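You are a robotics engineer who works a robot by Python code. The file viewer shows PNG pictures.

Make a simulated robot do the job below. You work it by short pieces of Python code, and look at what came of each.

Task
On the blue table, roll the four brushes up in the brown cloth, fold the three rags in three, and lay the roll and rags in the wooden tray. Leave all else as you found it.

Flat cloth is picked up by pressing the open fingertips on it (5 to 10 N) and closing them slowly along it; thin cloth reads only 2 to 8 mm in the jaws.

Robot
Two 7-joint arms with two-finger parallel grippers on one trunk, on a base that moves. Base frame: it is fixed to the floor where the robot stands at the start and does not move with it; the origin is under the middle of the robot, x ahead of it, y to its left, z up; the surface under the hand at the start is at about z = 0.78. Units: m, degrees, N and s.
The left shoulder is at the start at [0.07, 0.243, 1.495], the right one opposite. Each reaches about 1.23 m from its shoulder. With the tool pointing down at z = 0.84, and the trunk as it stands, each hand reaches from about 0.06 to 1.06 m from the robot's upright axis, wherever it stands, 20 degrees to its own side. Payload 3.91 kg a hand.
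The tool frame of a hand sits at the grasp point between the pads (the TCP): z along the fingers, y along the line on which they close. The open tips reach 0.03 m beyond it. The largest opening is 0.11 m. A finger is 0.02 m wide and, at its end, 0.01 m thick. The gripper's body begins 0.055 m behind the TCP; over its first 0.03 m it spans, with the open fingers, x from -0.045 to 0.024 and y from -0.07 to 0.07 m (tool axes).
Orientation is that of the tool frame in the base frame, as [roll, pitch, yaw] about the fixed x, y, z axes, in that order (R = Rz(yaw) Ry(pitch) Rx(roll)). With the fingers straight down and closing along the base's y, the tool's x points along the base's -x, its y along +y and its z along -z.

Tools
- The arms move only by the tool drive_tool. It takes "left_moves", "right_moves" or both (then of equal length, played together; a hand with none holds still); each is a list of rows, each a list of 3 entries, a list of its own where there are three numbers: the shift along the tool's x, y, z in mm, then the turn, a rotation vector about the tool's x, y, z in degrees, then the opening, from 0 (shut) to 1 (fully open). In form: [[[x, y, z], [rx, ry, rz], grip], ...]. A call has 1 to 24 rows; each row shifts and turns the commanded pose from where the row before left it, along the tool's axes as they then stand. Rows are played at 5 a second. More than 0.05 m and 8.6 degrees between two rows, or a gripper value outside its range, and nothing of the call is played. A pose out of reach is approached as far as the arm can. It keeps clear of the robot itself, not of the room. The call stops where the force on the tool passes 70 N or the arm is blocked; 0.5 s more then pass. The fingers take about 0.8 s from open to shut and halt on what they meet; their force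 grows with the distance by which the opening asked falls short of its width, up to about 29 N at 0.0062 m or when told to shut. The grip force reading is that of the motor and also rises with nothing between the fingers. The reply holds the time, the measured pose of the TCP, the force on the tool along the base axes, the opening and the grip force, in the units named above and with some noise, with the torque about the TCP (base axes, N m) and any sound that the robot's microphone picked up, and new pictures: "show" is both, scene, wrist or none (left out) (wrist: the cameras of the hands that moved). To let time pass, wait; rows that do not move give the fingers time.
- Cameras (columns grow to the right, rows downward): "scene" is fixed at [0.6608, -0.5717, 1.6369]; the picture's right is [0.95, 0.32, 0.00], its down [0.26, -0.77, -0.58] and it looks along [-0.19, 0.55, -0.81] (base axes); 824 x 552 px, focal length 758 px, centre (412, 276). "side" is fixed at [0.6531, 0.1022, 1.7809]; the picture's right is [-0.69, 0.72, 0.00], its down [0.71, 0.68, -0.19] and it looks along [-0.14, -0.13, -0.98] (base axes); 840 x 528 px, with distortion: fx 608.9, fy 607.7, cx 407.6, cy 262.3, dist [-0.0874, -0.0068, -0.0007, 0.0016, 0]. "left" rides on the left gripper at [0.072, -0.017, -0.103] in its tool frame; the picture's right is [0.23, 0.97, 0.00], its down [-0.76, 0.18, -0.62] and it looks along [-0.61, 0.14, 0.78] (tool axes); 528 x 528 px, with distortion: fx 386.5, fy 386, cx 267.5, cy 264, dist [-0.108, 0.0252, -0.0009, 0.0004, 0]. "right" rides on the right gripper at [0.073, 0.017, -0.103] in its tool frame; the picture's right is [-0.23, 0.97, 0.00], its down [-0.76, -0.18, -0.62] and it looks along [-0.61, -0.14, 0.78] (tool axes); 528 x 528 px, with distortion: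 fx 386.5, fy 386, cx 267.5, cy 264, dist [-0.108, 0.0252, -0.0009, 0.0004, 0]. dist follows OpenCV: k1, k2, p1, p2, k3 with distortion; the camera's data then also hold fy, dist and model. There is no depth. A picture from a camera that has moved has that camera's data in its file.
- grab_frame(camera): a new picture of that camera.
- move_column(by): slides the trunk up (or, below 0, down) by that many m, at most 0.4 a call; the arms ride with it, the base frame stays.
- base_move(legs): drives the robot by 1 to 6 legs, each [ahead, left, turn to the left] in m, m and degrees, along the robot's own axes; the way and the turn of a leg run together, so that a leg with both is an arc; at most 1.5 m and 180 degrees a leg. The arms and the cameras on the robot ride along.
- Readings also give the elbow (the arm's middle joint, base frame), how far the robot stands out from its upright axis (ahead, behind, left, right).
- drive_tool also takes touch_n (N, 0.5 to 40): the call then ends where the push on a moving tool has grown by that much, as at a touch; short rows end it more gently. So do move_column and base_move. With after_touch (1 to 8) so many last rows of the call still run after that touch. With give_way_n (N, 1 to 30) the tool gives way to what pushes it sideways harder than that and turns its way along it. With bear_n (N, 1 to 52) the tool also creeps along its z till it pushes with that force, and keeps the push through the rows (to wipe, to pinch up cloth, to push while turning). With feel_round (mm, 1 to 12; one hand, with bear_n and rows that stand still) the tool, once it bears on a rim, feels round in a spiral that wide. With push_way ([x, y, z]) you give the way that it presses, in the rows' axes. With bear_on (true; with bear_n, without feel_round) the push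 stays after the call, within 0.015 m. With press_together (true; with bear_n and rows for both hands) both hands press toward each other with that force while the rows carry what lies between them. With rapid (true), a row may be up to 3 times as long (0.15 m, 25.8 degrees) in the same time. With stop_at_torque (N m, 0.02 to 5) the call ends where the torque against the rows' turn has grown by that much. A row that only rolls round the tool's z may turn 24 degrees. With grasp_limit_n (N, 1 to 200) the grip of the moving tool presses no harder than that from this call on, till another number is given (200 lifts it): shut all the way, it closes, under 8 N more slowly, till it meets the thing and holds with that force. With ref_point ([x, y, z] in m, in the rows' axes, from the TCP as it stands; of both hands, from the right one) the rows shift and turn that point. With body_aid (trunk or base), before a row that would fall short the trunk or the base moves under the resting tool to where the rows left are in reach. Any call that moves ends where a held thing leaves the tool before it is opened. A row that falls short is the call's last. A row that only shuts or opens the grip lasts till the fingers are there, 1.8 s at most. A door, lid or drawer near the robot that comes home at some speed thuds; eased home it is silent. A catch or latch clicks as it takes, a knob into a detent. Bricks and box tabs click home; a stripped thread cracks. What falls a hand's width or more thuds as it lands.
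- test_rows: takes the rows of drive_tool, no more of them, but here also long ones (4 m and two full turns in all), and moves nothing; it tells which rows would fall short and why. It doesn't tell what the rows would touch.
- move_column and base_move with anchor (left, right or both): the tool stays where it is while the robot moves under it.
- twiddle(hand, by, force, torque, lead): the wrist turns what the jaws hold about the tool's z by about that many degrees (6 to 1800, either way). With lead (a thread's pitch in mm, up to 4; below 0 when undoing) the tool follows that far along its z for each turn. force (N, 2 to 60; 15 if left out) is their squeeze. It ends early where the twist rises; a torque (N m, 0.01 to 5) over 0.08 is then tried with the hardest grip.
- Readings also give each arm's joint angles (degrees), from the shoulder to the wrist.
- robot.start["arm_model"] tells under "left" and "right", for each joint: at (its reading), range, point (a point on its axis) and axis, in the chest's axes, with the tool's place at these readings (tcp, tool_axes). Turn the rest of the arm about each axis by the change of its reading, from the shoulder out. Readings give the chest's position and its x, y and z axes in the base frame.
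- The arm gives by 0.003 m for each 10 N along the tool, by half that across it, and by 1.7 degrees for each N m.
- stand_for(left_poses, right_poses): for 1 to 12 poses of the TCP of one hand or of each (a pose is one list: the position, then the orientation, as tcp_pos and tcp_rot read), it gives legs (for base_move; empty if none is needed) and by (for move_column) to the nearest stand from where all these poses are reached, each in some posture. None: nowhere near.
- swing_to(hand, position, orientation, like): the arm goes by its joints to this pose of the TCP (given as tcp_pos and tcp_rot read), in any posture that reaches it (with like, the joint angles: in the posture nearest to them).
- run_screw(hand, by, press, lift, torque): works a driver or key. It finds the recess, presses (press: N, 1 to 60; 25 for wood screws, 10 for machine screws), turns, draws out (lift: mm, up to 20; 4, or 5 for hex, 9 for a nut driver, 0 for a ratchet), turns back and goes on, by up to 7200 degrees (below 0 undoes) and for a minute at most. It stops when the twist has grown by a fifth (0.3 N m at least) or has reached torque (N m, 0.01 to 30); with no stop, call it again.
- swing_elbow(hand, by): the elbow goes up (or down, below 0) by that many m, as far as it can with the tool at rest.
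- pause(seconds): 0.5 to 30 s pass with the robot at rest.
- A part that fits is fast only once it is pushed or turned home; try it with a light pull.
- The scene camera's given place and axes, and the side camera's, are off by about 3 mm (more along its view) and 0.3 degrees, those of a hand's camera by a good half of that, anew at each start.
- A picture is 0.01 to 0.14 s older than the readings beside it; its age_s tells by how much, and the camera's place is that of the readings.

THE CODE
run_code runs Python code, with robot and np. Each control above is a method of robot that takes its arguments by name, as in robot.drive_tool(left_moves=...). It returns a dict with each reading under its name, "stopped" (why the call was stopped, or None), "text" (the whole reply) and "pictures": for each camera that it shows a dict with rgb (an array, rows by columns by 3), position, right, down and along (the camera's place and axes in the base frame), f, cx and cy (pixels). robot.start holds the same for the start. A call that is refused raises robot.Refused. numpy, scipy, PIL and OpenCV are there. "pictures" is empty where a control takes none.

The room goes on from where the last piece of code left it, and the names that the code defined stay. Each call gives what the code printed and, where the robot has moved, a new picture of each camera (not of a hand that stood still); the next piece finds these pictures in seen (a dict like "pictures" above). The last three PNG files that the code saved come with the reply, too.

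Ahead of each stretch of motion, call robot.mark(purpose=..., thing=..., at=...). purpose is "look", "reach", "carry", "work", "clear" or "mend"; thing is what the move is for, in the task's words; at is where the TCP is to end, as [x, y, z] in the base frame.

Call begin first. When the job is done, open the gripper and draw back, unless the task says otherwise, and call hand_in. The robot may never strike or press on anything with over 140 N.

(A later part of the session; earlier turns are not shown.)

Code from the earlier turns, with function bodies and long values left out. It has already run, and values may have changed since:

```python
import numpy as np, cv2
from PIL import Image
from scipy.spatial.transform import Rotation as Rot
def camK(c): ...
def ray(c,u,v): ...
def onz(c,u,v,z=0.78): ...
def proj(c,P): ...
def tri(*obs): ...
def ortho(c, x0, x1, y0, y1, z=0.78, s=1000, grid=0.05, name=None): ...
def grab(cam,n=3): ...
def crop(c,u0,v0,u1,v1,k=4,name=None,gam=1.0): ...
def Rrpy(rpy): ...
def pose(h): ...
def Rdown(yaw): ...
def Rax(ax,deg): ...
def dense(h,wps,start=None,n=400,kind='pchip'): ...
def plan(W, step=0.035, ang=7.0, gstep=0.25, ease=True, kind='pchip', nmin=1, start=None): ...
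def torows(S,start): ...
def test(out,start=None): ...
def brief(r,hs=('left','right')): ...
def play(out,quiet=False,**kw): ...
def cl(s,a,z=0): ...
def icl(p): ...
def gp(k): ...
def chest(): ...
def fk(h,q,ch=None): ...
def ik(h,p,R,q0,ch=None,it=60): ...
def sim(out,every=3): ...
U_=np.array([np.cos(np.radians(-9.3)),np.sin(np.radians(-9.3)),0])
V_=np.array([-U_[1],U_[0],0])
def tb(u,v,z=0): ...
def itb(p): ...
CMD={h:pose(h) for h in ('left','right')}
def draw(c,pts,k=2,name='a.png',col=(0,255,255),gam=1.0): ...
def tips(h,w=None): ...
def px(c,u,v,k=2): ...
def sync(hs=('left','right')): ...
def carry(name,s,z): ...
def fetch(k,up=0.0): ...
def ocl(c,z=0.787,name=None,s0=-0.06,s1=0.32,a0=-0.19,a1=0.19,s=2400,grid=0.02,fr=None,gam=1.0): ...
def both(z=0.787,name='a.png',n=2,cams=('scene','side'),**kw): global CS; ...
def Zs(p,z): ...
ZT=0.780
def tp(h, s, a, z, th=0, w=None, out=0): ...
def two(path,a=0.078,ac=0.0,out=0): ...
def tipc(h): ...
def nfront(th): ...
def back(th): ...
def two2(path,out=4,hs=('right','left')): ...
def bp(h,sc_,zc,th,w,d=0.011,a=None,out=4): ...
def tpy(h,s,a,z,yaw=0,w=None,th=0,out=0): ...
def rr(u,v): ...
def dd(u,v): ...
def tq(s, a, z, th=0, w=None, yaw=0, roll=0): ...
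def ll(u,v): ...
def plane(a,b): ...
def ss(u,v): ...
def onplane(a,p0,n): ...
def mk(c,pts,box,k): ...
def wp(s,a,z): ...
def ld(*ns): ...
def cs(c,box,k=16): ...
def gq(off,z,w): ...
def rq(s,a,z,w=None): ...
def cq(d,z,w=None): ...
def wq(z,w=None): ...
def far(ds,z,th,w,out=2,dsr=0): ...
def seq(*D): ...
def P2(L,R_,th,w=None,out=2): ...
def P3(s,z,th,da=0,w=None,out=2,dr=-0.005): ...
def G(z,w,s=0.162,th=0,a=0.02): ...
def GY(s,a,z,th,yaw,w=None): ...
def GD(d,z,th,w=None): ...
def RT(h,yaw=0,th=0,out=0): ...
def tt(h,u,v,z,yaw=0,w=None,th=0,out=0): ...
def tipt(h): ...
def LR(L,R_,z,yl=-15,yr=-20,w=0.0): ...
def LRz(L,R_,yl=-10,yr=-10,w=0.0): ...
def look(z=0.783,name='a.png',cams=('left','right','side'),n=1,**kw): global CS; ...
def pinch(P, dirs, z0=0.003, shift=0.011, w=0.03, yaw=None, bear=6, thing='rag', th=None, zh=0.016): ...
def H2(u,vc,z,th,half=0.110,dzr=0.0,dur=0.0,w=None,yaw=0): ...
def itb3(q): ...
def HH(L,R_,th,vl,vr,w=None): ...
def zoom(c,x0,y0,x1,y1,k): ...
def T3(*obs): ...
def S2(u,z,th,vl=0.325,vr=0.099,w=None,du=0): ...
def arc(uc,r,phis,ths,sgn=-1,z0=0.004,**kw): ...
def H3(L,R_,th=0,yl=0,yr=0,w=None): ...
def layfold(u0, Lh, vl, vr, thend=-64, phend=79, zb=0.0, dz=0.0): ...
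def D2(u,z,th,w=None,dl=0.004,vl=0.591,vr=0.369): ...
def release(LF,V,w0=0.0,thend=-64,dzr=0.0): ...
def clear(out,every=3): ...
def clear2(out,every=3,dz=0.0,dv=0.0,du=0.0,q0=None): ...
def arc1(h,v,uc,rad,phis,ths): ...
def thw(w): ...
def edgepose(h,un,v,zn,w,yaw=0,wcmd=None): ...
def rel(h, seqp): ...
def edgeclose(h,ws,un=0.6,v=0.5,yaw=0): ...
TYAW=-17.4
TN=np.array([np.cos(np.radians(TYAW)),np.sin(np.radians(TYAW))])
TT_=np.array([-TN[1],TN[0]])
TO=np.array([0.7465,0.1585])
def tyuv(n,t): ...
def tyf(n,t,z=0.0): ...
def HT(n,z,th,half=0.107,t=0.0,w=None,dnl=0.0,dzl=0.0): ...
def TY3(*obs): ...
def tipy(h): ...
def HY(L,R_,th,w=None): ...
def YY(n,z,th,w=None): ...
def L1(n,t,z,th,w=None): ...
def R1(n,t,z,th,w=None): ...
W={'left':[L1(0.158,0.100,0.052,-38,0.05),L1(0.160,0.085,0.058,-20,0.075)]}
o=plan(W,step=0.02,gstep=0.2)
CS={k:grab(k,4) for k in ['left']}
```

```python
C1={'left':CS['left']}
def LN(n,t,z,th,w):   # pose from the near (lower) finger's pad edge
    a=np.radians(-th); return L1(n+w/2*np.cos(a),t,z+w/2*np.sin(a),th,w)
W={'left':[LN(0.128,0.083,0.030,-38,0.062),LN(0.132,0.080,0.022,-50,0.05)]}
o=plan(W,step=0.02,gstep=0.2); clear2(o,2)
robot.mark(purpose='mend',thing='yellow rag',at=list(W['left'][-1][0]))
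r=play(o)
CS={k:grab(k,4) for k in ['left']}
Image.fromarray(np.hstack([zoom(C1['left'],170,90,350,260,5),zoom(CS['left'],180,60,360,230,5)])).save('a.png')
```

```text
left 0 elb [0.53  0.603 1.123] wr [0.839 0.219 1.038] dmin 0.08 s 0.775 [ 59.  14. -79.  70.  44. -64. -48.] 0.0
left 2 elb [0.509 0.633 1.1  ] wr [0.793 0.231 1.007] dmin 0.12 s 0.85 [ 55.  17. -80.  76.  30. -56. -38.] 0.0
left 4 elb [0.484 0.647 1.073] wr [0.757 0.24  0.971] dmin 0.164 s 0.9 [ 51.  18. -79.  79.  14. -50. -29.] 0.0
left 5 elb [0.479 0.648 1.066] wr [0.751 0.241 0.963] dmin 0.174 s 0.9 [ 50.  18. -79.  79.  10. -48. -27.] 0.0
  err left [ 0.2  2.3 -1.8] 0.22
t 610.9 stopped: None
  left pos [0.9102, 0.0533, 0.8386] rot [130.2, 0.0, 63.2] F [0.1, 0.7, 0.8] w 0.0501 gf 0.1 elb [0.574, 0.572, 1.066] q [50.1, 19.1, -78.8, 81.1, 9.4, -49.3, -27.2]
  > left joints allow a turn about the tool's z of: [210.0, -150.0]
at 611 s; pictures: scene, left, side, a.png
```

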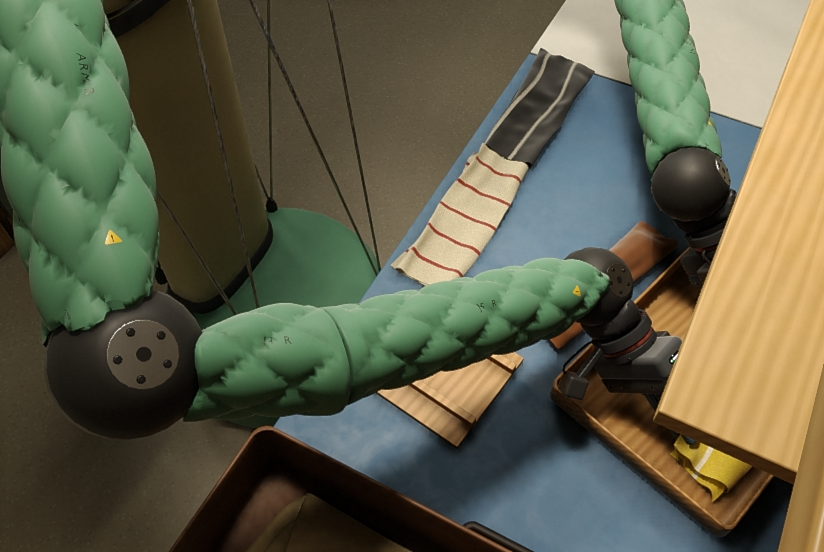

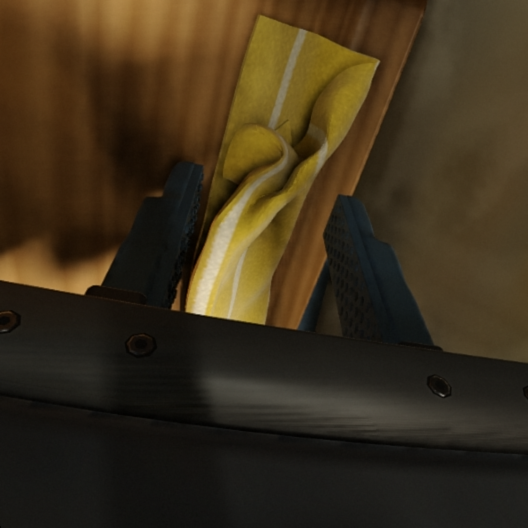

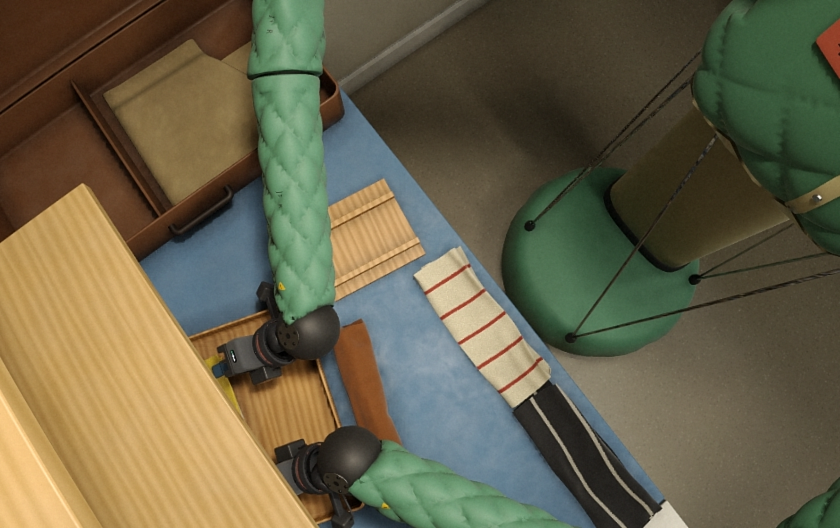

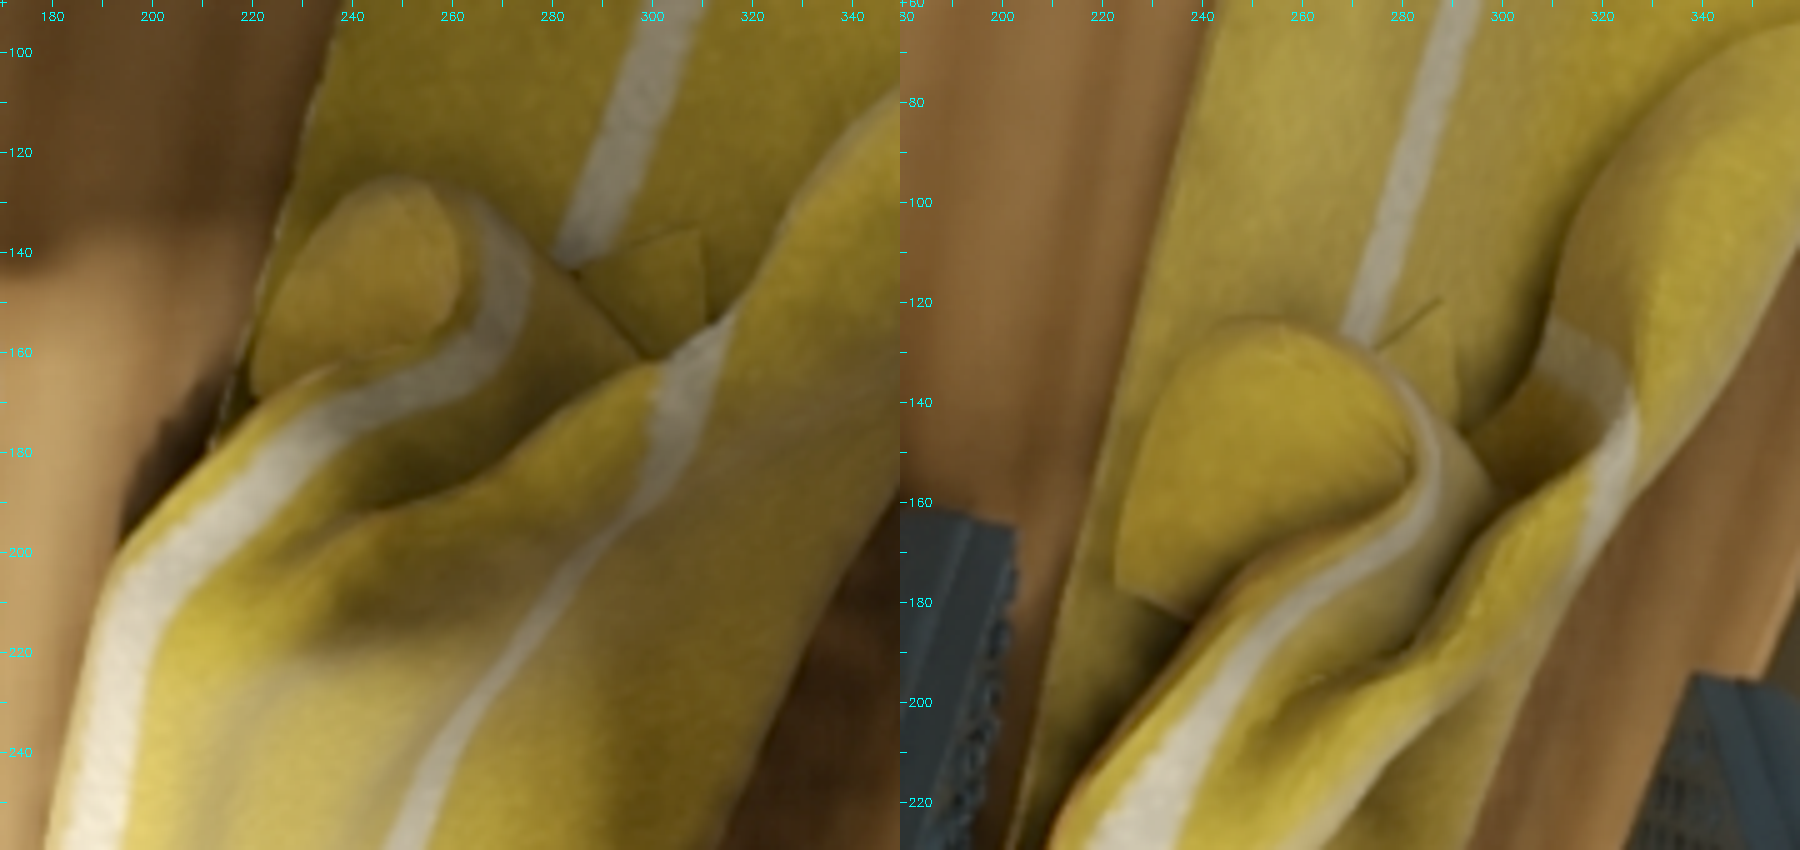

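```python
a,b=C1['left'],CS['left']
for n,(p,q) in {'tongue tip':((220,168),(223,176)),'U top':((262,145),(282,152)),'U left':((249,125),(255,124)),'rim':((238,162),(256,167)),'flap corner':((309,136),(288,119)),'stripe3 crest':((303,175),(323,147)),'far-left corner':((408,87),(379,61)),'bottom corner':((263,26),(260,14)),'rim2':((192,205),(212,222))}.items():
    print(n,TY3((a,*p),(b,*q)))
print(tipy('left'),tipy('right'))
```

```text
tongue tip (array([0.1549, 0.0761, 0.0079]), [0.0002, 0.0002])
U top (array([0.1644, 0.0968, 0.0285]), [0.0013, 0.0013])
U left (array([0.163 , 0.1012, 0.013 ]), [0.0004, 0.0004])
rim (array([0.1578, 0.0868, 0.0223]), [0.0002, 0.0002])
flap corner (array([0.2002, 0.0957, 0.0041]), [0.0006, 0.0006])
stripe3 crest (array([0.183 , 0.0942, 0.0376]), [0.0041, 0.0041])
far-left corner (array([0.2289, 0.1325, 0.0275]), [0.0, 0.0])
bottom corner (array([0.1633, 0.1411, 0.0039]), [0.0004, 0.0004])
rim2 (array([0.1408, 0.062 , 0.0186]), [0.0007, 0.0007])
[0.1472 0.0821 0.0392] [ 0.1569 -0.1048  0.0242]
at 611 s; pictures: none, as the robot has not moved
```

```python
W={'left':[LN(0.143,0.086,0.0212,-60,0.017),LN(0.158,0.086,0.0210,-60,0.016),LN(0.171,0.086,0.0215,-60,0.016)]}
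o=plan(W,step=0.008,gstep=0.14)
robot.mark(purpose='mend',thing='yellow rag',at=list(W['left'][-1][0]))
r=play(o)
print(tipy('left'))
CS={k:grab(k,3) for k in ['left']}
Image.fromarray(zoom(CS['left'],170,50,400,280,4)).save('a.png')
```

```text
err left [-0.1  1.5 -1.6] 0.33
t 612.7 stopped: None
  left pos [0.934, 0.0472, 0.8218] rot [119.9, 0.3, 63.2] F [0.1, 1.0, 0.7] w 0.016 gf 0.0 elb [0.555, 0.558, 1.04] q [46.6, 17.2, -76.1, 75.8, -6.9, -40.9, -18.7]
  > left joints allow a turn about the tool's z of: [220.0, -130.0]
[0.1743 0.0872 0.0268]
at 613 s; pictures: scene, left, side, a.png
```

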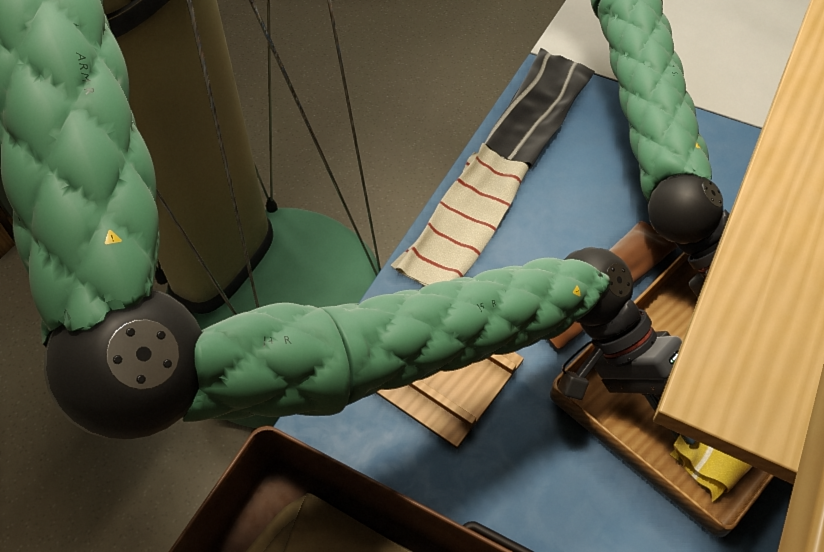

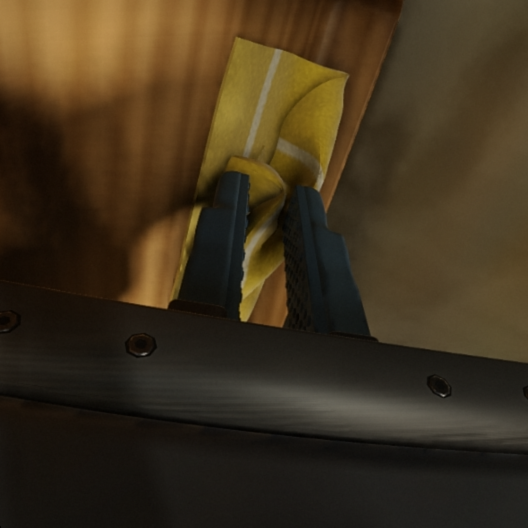

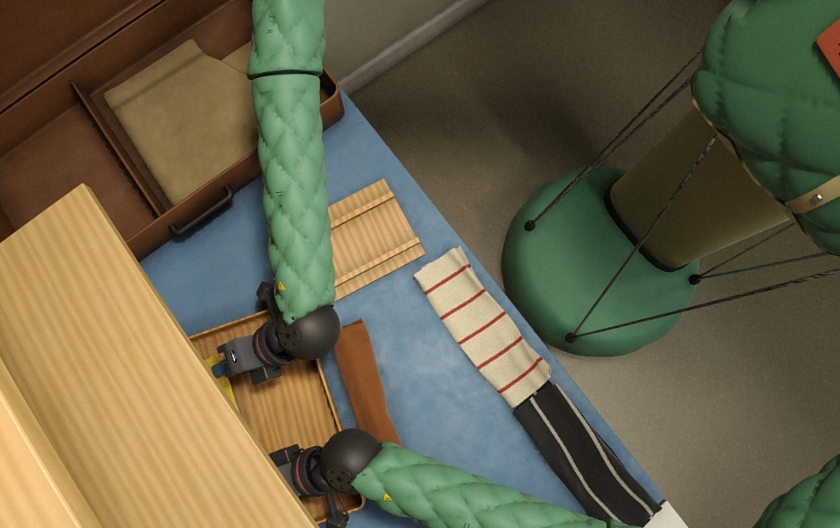

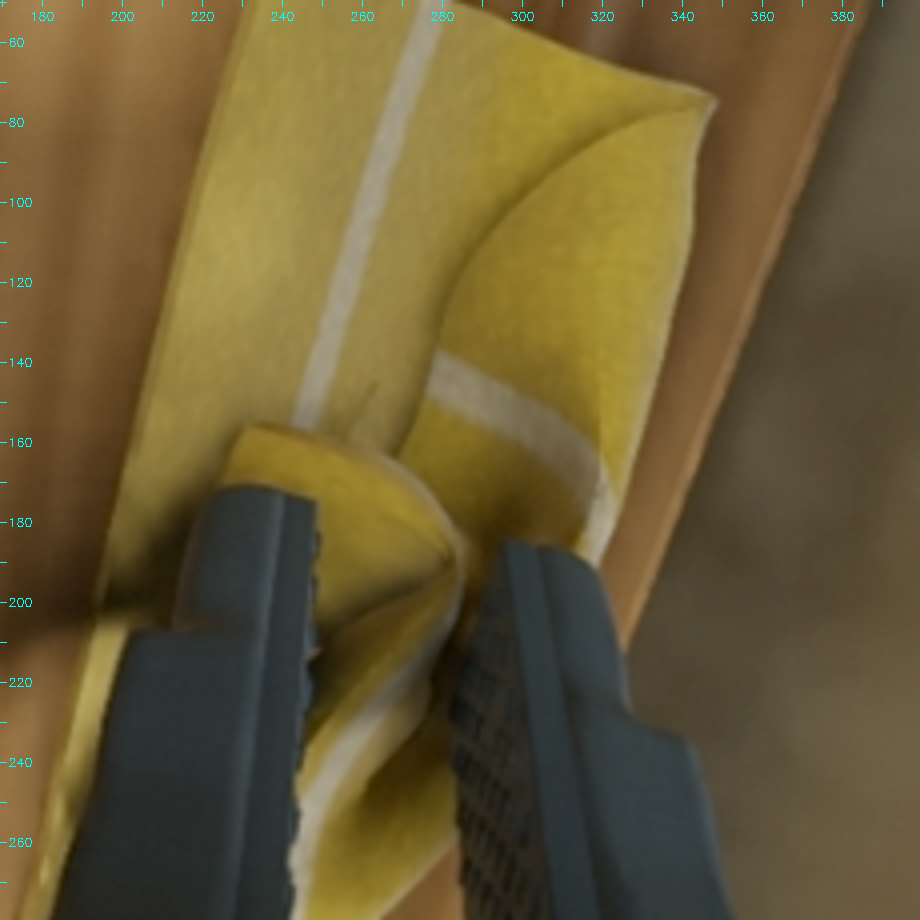

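```python
W={'left':[LN(0.174,0.085,0.0235,-60,0.008),LN(0.176,0.085,0.026,-60,0.0)]}
r=play(plan(W,gstep=0.04,ease=False)) 
r=play(plan({'left':[(CMD['left'][0],None,0.0)]},ease=False,nmin=2))
CS={k:grab(k,3) for k in ['left']}
Image.fromarray(zoom(CS['left'],170,50,400,280,4)).save('a.png')
```

```text
err left [ 0.5  2.2 -1.7] 0.25
t 613.8 stopped: None
  left pos [0.935, 0.0465, 0.8193] rot [120.1, 0.2, 63.2] F [0.2, 0.8, 0.8] w 0.0021 gf 29.0 elb [0.555, 0.555, 1.04] q [46.6, 17.0, -76.2, 75.3, -6.7, -40.8, -18.9]
  > left joints allow a turn about the tool's z of: [220.0, -130.0]
  err left [ 0.6  2.2 -1.6] 0.25
t 614.3 stopped: None
  left pos [0.9351, 0.0465, 0.8194] rot [120.1, 0.2, 63.2] F [0.1, 0.8, 0.8] w 0.0021 gf 28.6 elb [0.555, 0.556, 1.04] q [46.6, 17.0, -76.2, 75.3, -6.7, -40.8, -18.9]
  > left joints allow a turn about the tool's z of: [220.0, -130.0]
at 614 s; pictures: scene, left, side, a.png
```

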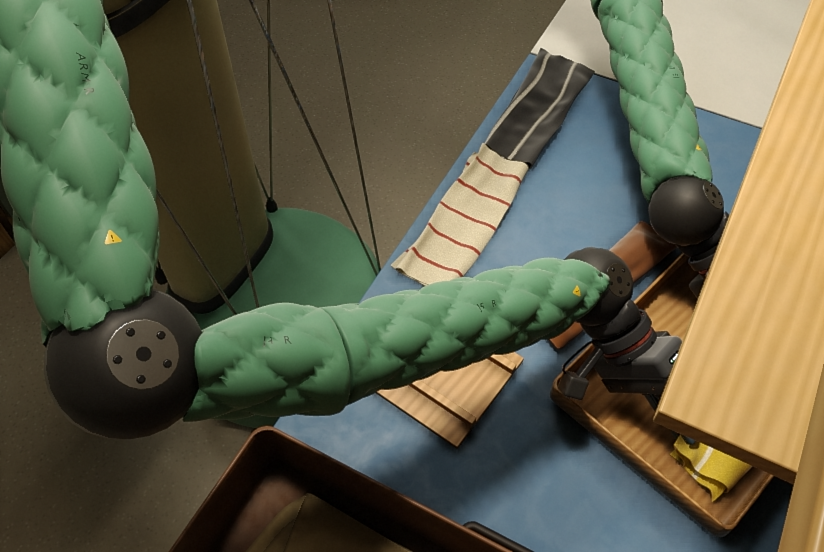

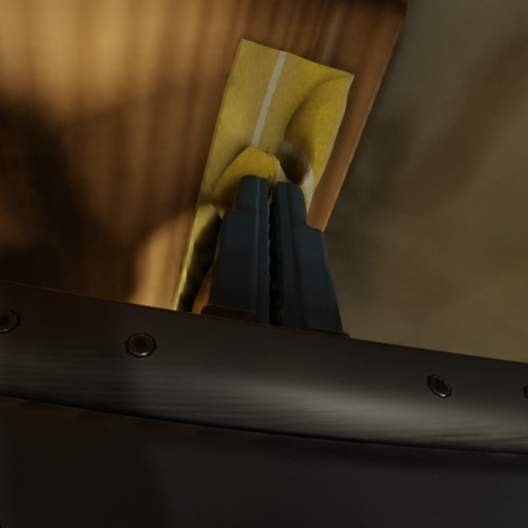

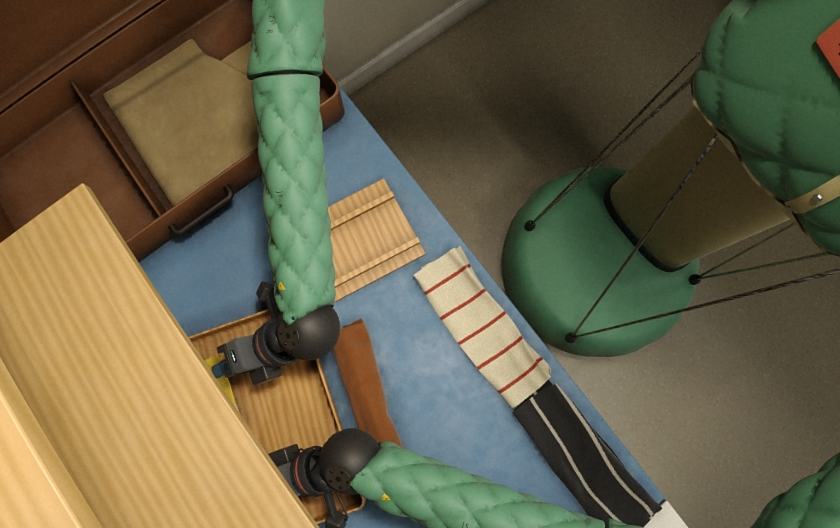

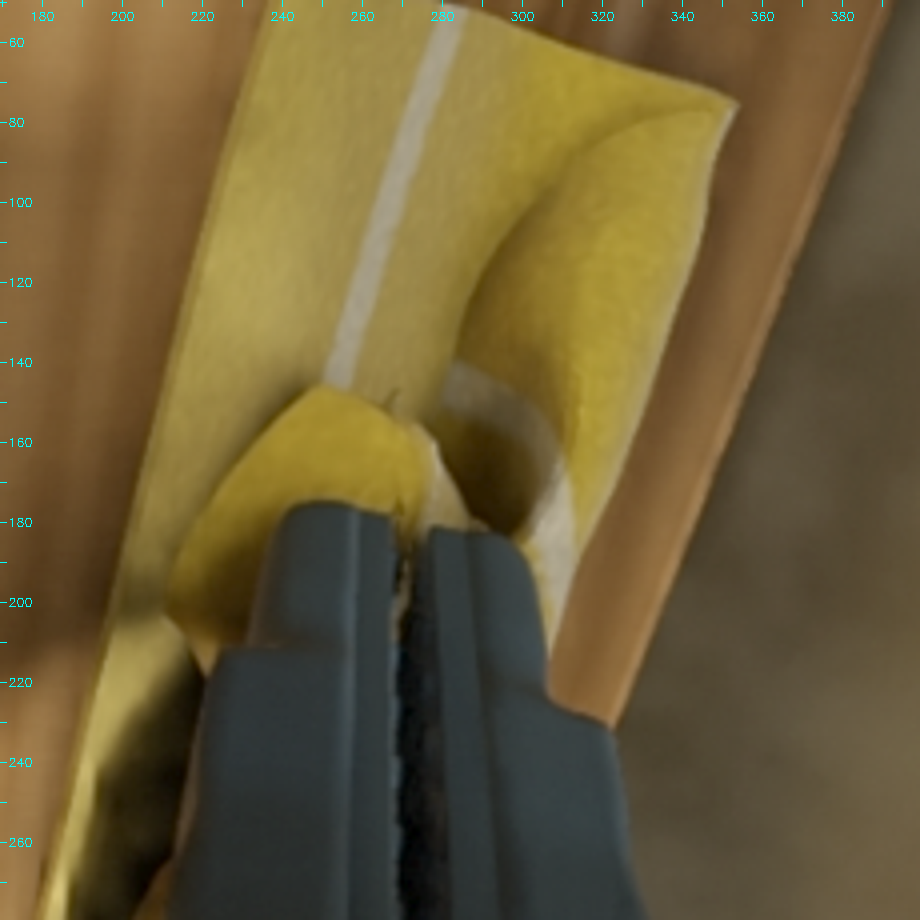

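```python
W=seq(HY((0.180,0.085,0.050),(0.172,-0.104,0.050),-52),HY((0.195,0.085,0.075),(0.194,-0.104,0.074),-44),HY((0.206,0.085,0.088),(0.206,-0.104,0.084),-38))
o=plan(W,step=0.018); clear2(o,2)
robot.mark(purpose='mend',thing='yellow rag',at=list(W['left'][-1][0]))
r=play(o)
print(tipy('left'),tipy('right'))
look(0.787,'a.png',cams=('left','right'),n=2,s0=0.10,s1=0.28,a0=-0.17,a1=0.17,grid=0.01,gam=0.6,fr=tyf)
Image.fromarray(np.hstack([zoom(CS['left'],60,20,340,300,3),zoom(CS['right'],190,20,470,300,3)])).save('b.png')
```

```text
left 0 elb [0.471 0.631 1.051] wr [0.763 0.243 0.931] dmin 0.198 s 0.825 [ 48.  16. -77.  74.  -1. -42. -21.] 0.0
left 2 elb [0.498 0.631 1.086] wr [0.785 0.235 0.978] dmin 0.147 s 0.825 [ 53.  16. -80.  75.  13. -47. -29.] 0.0
left 4 elb [0.522 0.619 1.116] wr [0.816 0.226 1.018] dmin 0.102 s 0.8 [ 58.  15. -81.  73.  26. -50. -35.] 0.0
left 6 elb [0.535 0.605 1.134] wr [0.839 0.219 1.041] dmin 0.075 s 0.75 [ 60.  14. -81.  70.  34. -53. -40.] 0.0
right 0 elb [ 0.414 -0.304  1.127] wr [0.702 0.064 0.945] dmin 0.206 s 0.9 [ 51.  41. -85.  93.   2. -65.   6.] 0.0
right 2 elb [ 0.422 -0.308  1.143] wr [0.722 0.057 0.975] dmin 0.171 s 0.95 [ 53.  42. -85.  93.   7. -65.   3.] 0.0
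right 4 elb [ 0.437 -0.308  1.164] wr [0.759 0.046 1.016] dmin 0.12 s 0.925 [ 57.  42. -84.  91.  20. -65.  -4.] 0.0
right 6 elb [ 0.446 -0.305  1.175] wr [0.783 0.038 1.037] dmin 0.092 s 0.9 [ 59.  42. -83.  89.  28. -65.  -9.] 0.0
  err left [ 0.9  2.3 -1.1] 0.14
  err right [ 0.2 -0.1 -0. ] 0.14
t 616.1 stopped: None
  left pos [0.9689, 0.0298, 0.8905] rot [142.1, 0.0, 63.4] F [0.1, 0.5, 0.5] w 0.0021 gf 29.5 elb [0.624, 0.523, 1.132] q [59.6, 14.8, -80.3, 72.7, 32.5, -54.8, -39.5]
  right pos [0.8833, -0.1415, 0.8876] rot [-142.1, 0.0, -116.6] F [0.2, -0.2, 1.1] w 0.0023 gf 29.4 elb [0.385, -0.378, 1.181] q [58.9, 42.7, -83.3, 91.4, 27.2, -65.5, -8.5]
  > left joints allow a turn about the tool's z of: [180.0, -200.0]
  > right joints allow a turn about the tool's z of: [250.0, -200.0]
[0.2056 0.0875 0.0868] [ 0.2062 -0.104   0.0839]
at 617 s; pictures: scene, right, left, side, a.png, b.png
```

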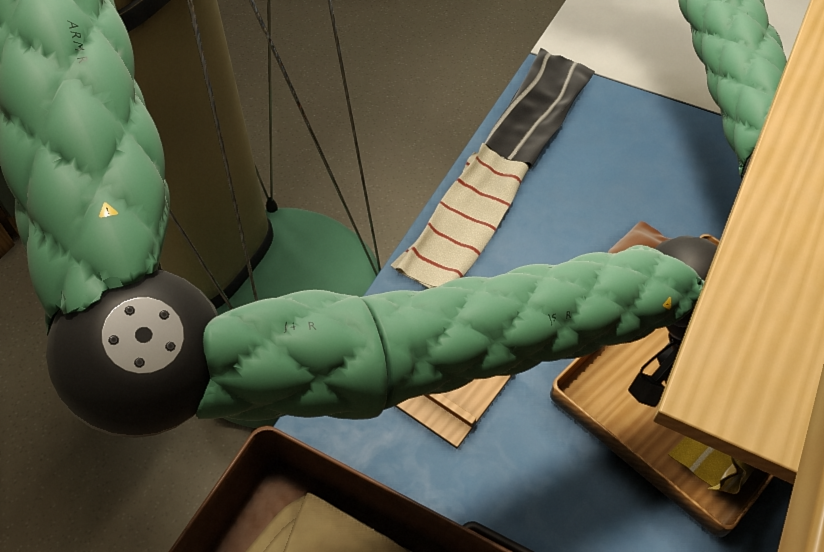

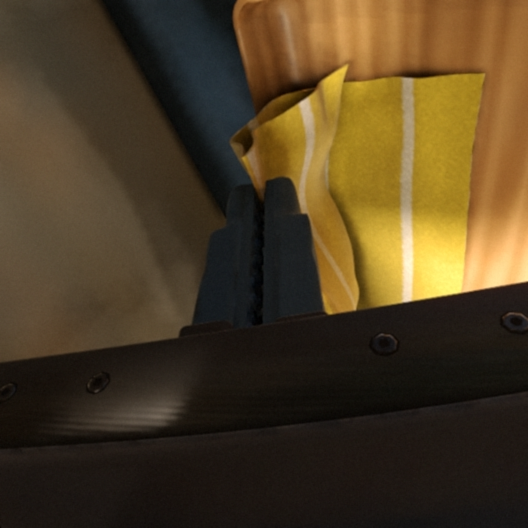

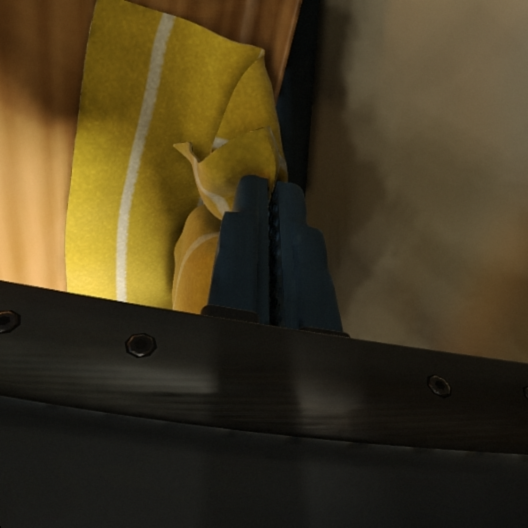

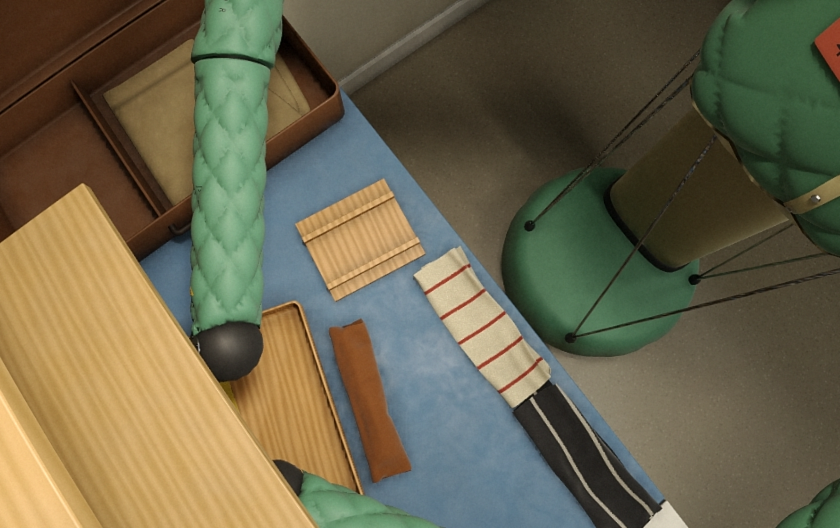

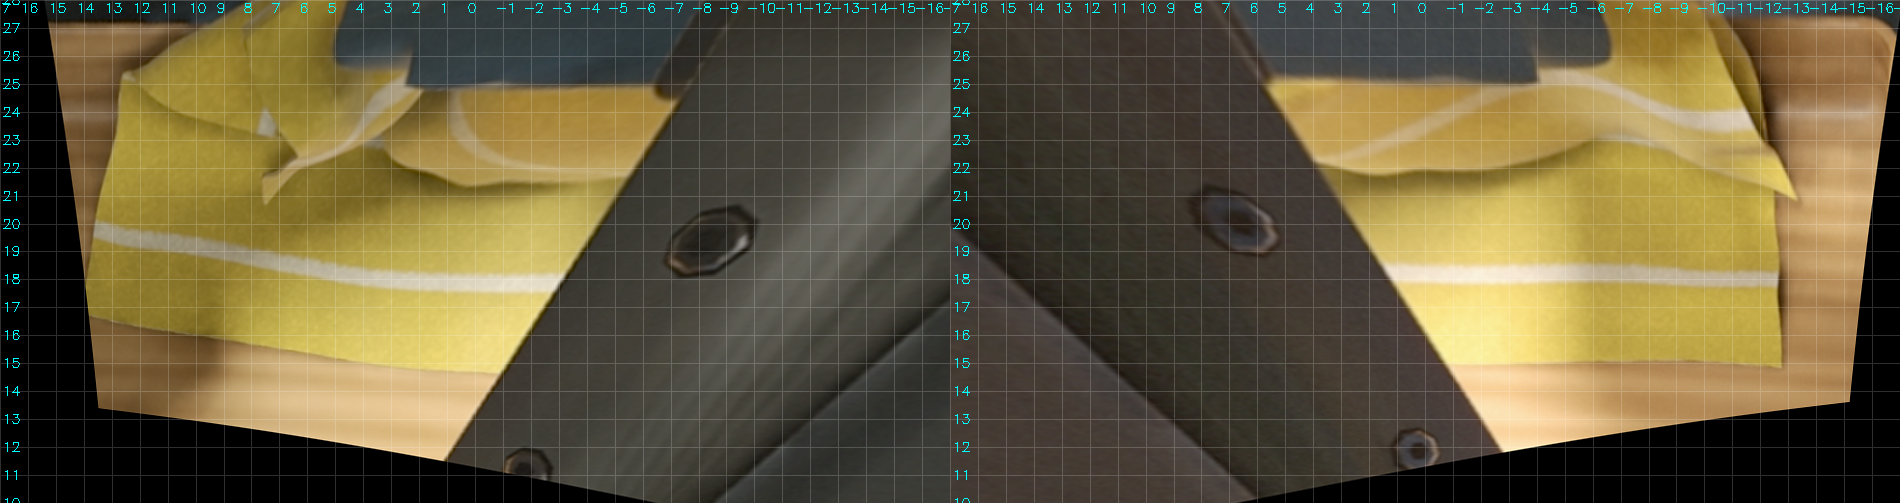

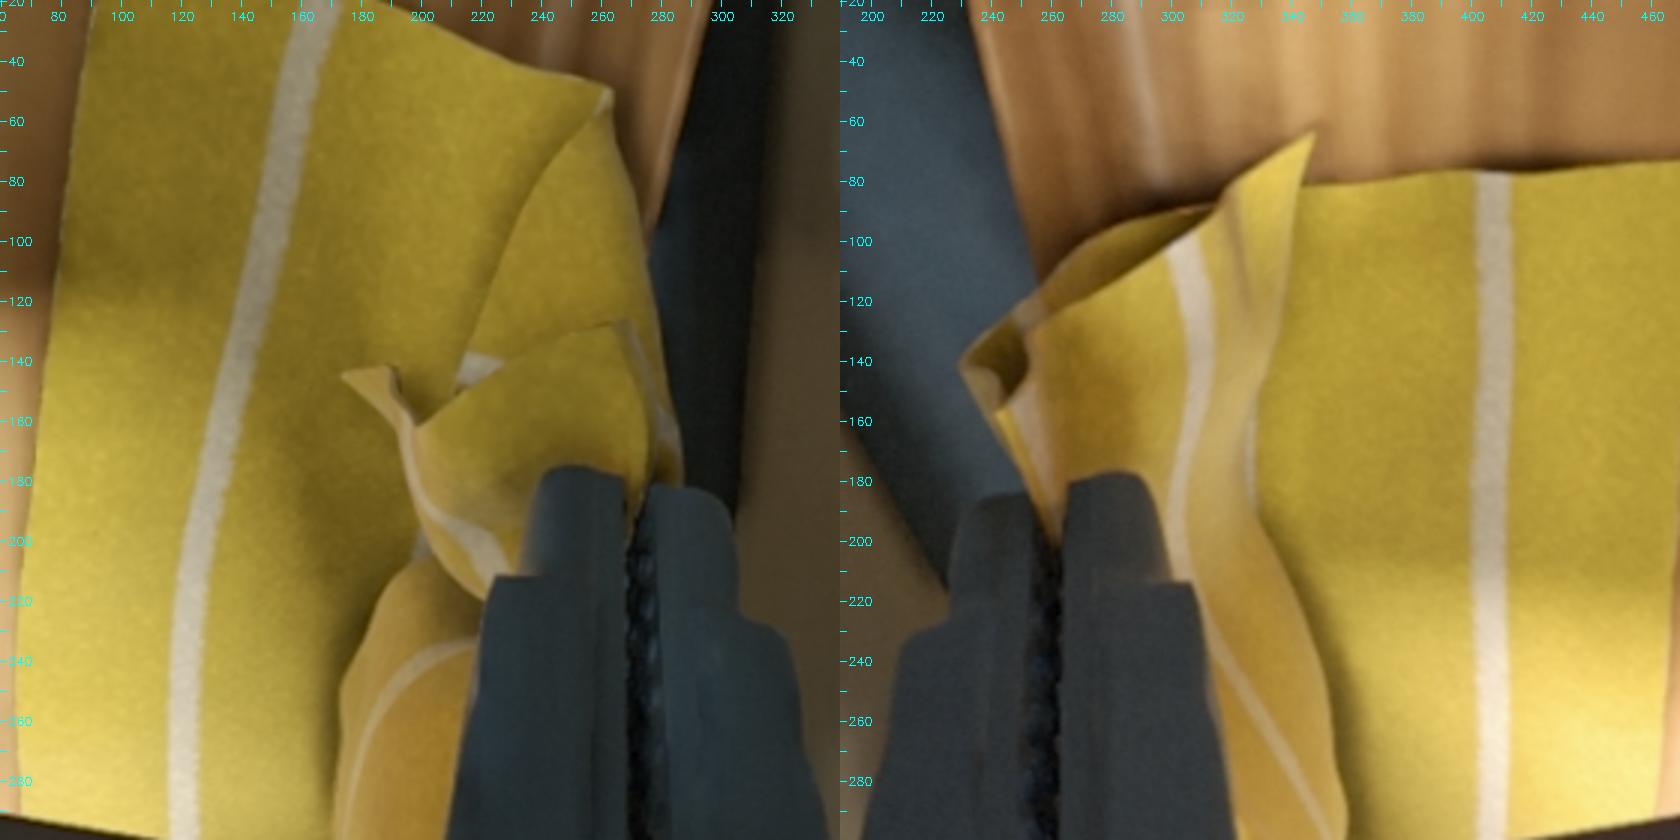

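```python
def rot_t(P,ry=0,rz=0):
    # turn about the tool's own y, then z, round the fingertip
    p,R,w=P; tip=p+R.apply([0,0,0.03]); R2=R*Rot.from_rotvec([0,np.radians(ry),0])*Rot.from_rotvec([0,0,np.radians(rz)])
    return (tip-R2.apply([0,0,0.03]),R2,w)
def inty(p):
    q=np.array([p@U_,p@V_])-TO; return np.array([q@TN,q@TT_,p[2]-ZT])
def bodylow(P,hy=0.058):
    p,R,_=P; C=[inty(p+R.apply([x,y,z])) for x in(-0.045,0.024) for y in(-hy,hy) for z in(-0.055,-0.085)]
    return min(C,key=lambda c:c[2]).round(3)
for ry,rz in [(0,0),(30,0),(30,15),(30,-15)]:
    P=rot_t(L1(0.16,0.085,0.028,-45),ry,rz); p,R,_=P
    print(ry,rz,'x',(inty(p+R.apply([1,0,0]))-inty(p)).round(2),'wrist',inty(p+R.apply([0,0,-0.19])).round(3),'low',bodylow(P),'cam',inty(p+R.apply([0.072,-0.017,-0.103])).round(3))
for ry in (0,-15):
    P=rot_t(R1(0.16,-0.104,0.024,-48),ry,0); p,R,_=P
    print('R',ry,'wrist',inty(p+R.apply([0,0,-0.19])).round(3),'low',bodylow(P),'cam',inty(p+R.apply([0.073,0.017,-0.103])).round(3))
```

```text
0 0 x [-0.  1.  0.] wrist [0.004 0.085 0.184] low [0.059 0.04  0.047] cam [0.054 0.157 0.11 ]
30 0 x [-0.35  0.87  0.35] wrist [ 0.025 -0.025  0.163] low [0.083 0.004 0.023] cam [0.041 0.081 0.123]
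30 15 x [-0.16  0.84  0.52] wrist [ 0.025 -0.025  0.163] low [0.07  0.018 0.022] cam [0.054 0.083 0.137]
30 -15 x [-0.52  0.84  0.16] wrist [ 0.025 -0.025  0.163] low [ 0.097 -0.008  0.028] cam [0.031 0.075 0.108]
R 0 wrist [-0.003 -0.104  0.171] low [ 0.058 -0.059  0.038] cam [ 0.05  -0.177  0.1  ]
R -15 wrist [ 0.002 -0.161  0.166] low [ 0.065 -0.149  0.032] cam [ 0.067 -0.209  0.085]
at 617 s; pictures: none, as the robot has not moved
```

```python
def YR(nl,zl,nr,zr,th,k=1.0,w=None,tl=0.084,rz=0):
    return {'left':rot_t(L1(nl,tl,zl,th,w),32*k,rz),'right':rot_t(R1(nr,-0.104,zr,th,w),-15*k,0)}
W=seq(YR(0.218,0.096,0.218,0.092,-40,0.5),YR(0.228,0.098,0.228,0.094,-40,1.0,rz=10))
o=plan(W,step=0.018); clear2(o,2); t=test(o)
if 'every row is in reach' in t['text']:
    robot.mark(purpose='mend',thing='yellow rag',at=list(W['left'][-1][0]))
    r=play(o)
    print(tipy('left'),tipy('right'))
    CS={k:grab(k,2) for k in ['left','right']}
    Image.fromarray(np.hstack([zoom(CS['left'],60,20,340,300,3),zoom(CS['right'],190,20,470,300,3)])).save('b.png')
```

```text
left 0 elb [0.537 0.596 1.13 ] wr [0.836 0.205 1.042] dmin 0.076 s 0.775 [ 60.  13. -81.  70.  29. -57. -37.] 0.0
left 2 elb [0.546 0.557 1.136] wr [0.832 0.157 1.038] dmin 0.077 s 0.75 [ 61.   9. -83.  67.  21. -66. -31.] 0.0
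left 4 elb [0.555 0.513 1.148] wr [0.836 0.117 1.028] dmin 0.079 s 0.725 [ 63.   4. -87.  61.  17. -74. -32.] 0.0
left 6 elb [0.558 0.487 1.155] wr [0.84  0.095 1.021] dmin 0.08 s 0.7 [ 64.   1. -89.  57.  16. -77. -35.] 0.0
right 0 elb [ 0.444 -0.311  1.176] wr [0.782 0.032 1.038] dmin 0.092 s 0.9 [ 59.  42. -83.  90.  27. -63.  -9.] 0.0
right 2 elb [ 0.434 -0.323  1.179] wr [0.781 0.009 1.039] dmin 0.091 s 0.925 [ 58.  44. -82.  90.  27. -56. -10.] 0.0
right 4 elb [ 0.426 -0.332  1.181] wr [ 0.783 -0.012  1.038] dmin 0.092 s 0.925 [ 58.  45. -82.  89.  29. -49. -12.] 0.0
right 6 elb [ 0.424 -0.336  1.182] wr [ 0.786 -0.022  1.037] dmin 0.092 s 0.9 [ 58.  46. -82.  89.  31. -46. -14.] 0.0
every row is in reach
  err left [ 0.6  2.3 -2.3] 0.29
  err right [ 0.5 -1.   0. ] 0.44
t 618.5 stopped: None
  left pos [0.9826, 0.0038, 0.8952] rot [138.8, -30.7, 77.0] F [-0.5, 0.6, 0.7] w 0.002 gf 29.1 elb [0.631, 0.405, 1.159] q [64.2, 2.5, -90.1, 60.2, 16.3, -78.5, -33.4]
  right pos [0.8996, -0.1591, 0.8962] rot [-139.3, 11.1, -106.9] F [0.3, -0.7, 0.9] w 0.0023 gf 29.3 elb [0.356, -0.402, 1.187] q [57.6, 46.6, -81.1, 90.7, 30.2, -47.3, -13.8]
  > left joints allow a turn about the tool's z of: [160.0, -240.0]
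  > right joints allow a turn about the tool's z of: [140.0, -160.0]
[0.2276 0.0863 0.0958] [ 0.2288 -0.1048  0.0939]
at 619 s; pictures: scene, right, left, side, b.png
```

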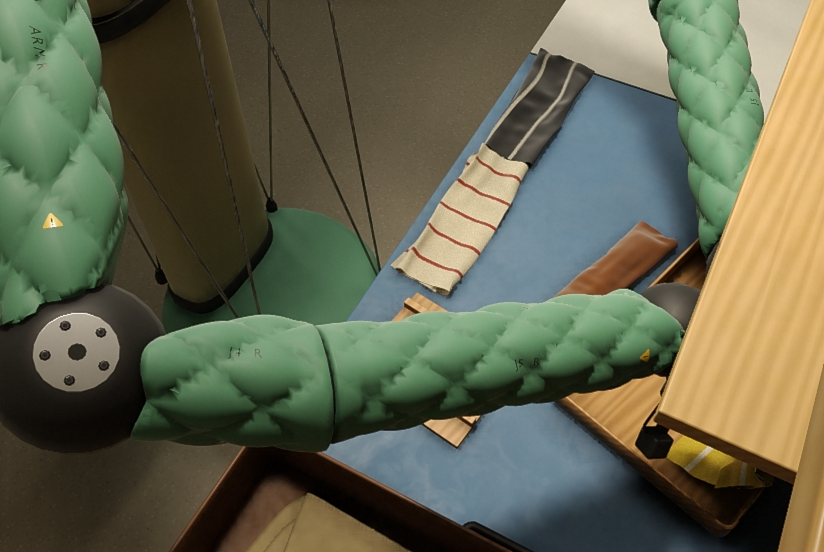

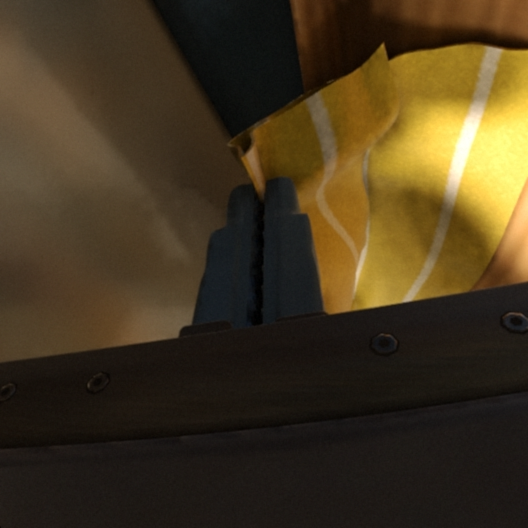

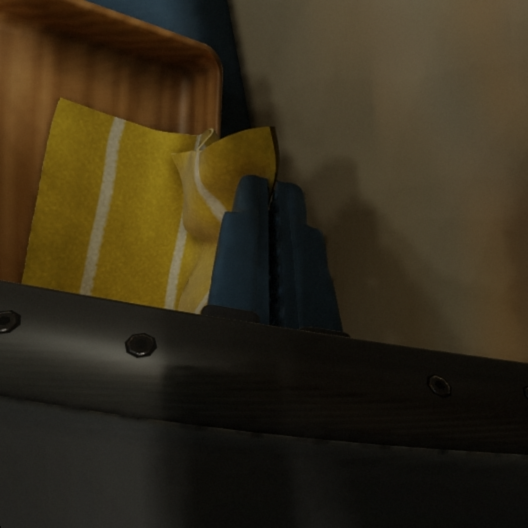

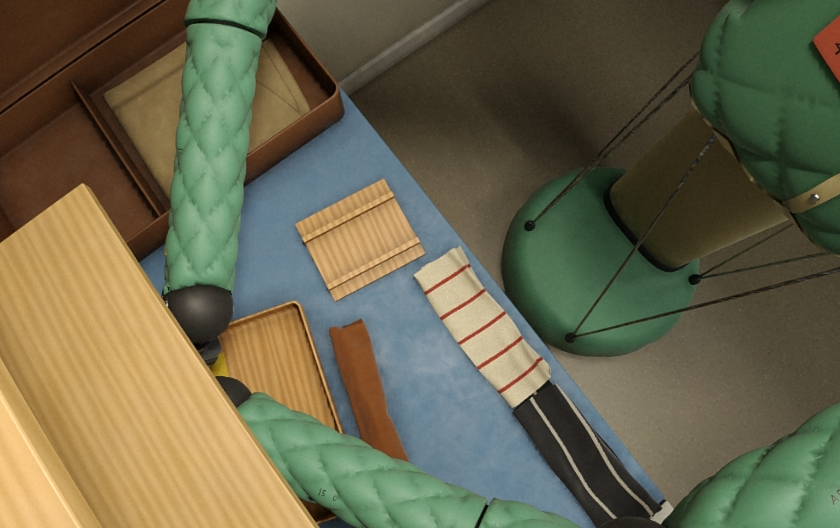

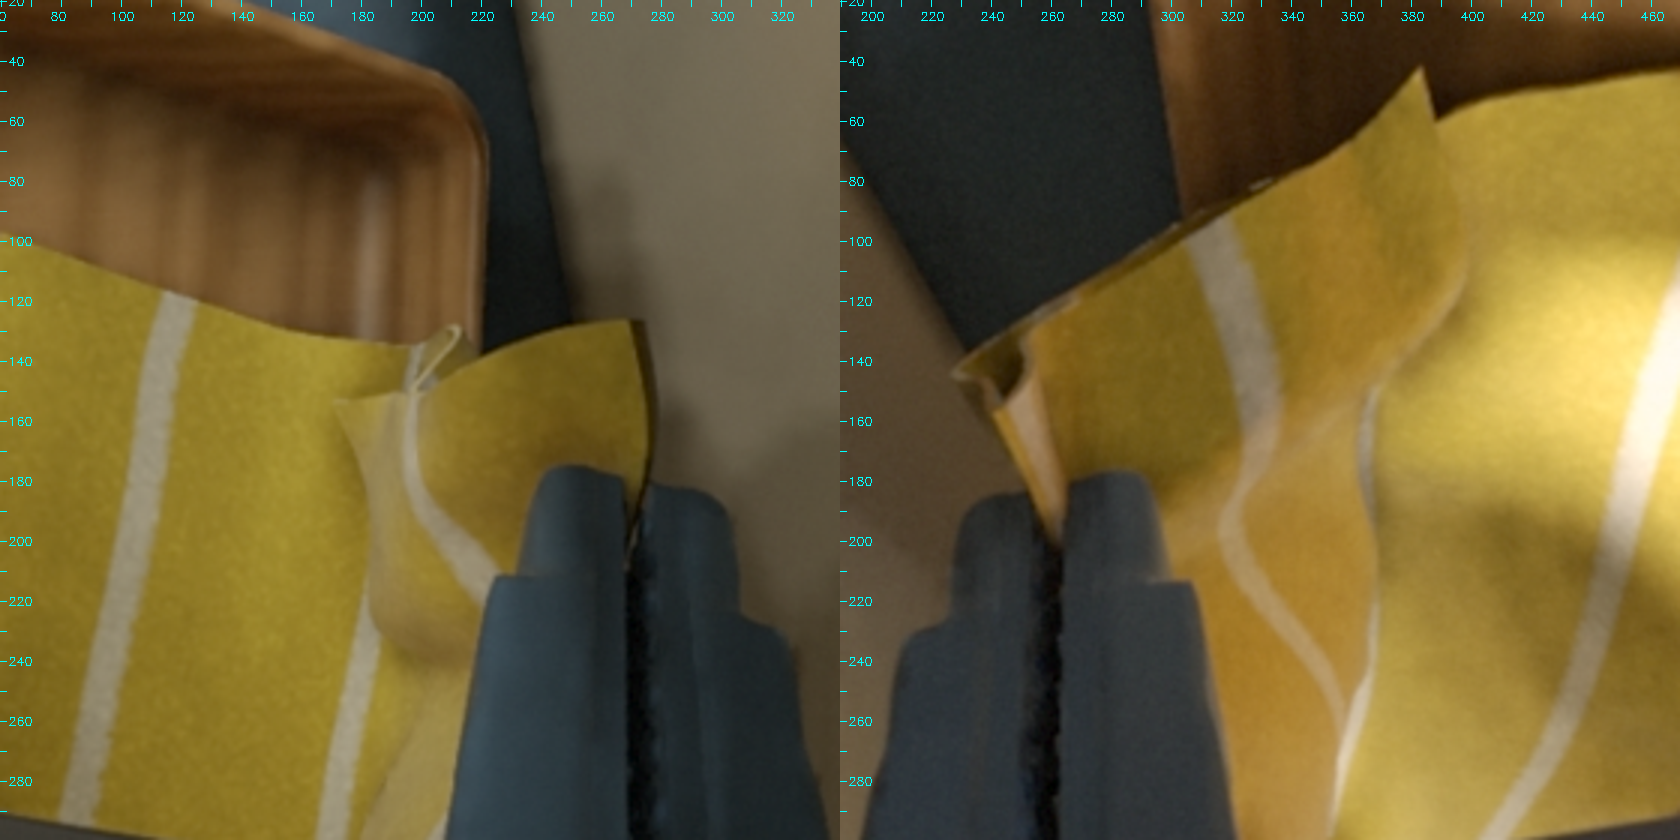

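```python
CS={k:grab(k,2) for k in ('left','right','side','scene')}
print(tipy('left'),tipy('right'))
a=np.hstack([zoom(CS['left'],0,0,528,528,1),zoom(CS['right'],0,0,528,528,1)])
Image.fromarray(a).resize((1900,950),Image.BICUBIC).save('a.png')
Image.fromarray(zoom(CS['scene'],0,0,824,552,2)).save('b.png')
Image.fromarray(zoom(CS['side'],0,0,840,528,2)).save('c.png')
```

```text
[0.2276 0.0863 0.0958] [ 0.2288 -0.1048  0.0939]
at 619 s; pictures: a.png, b.png, c.png
```

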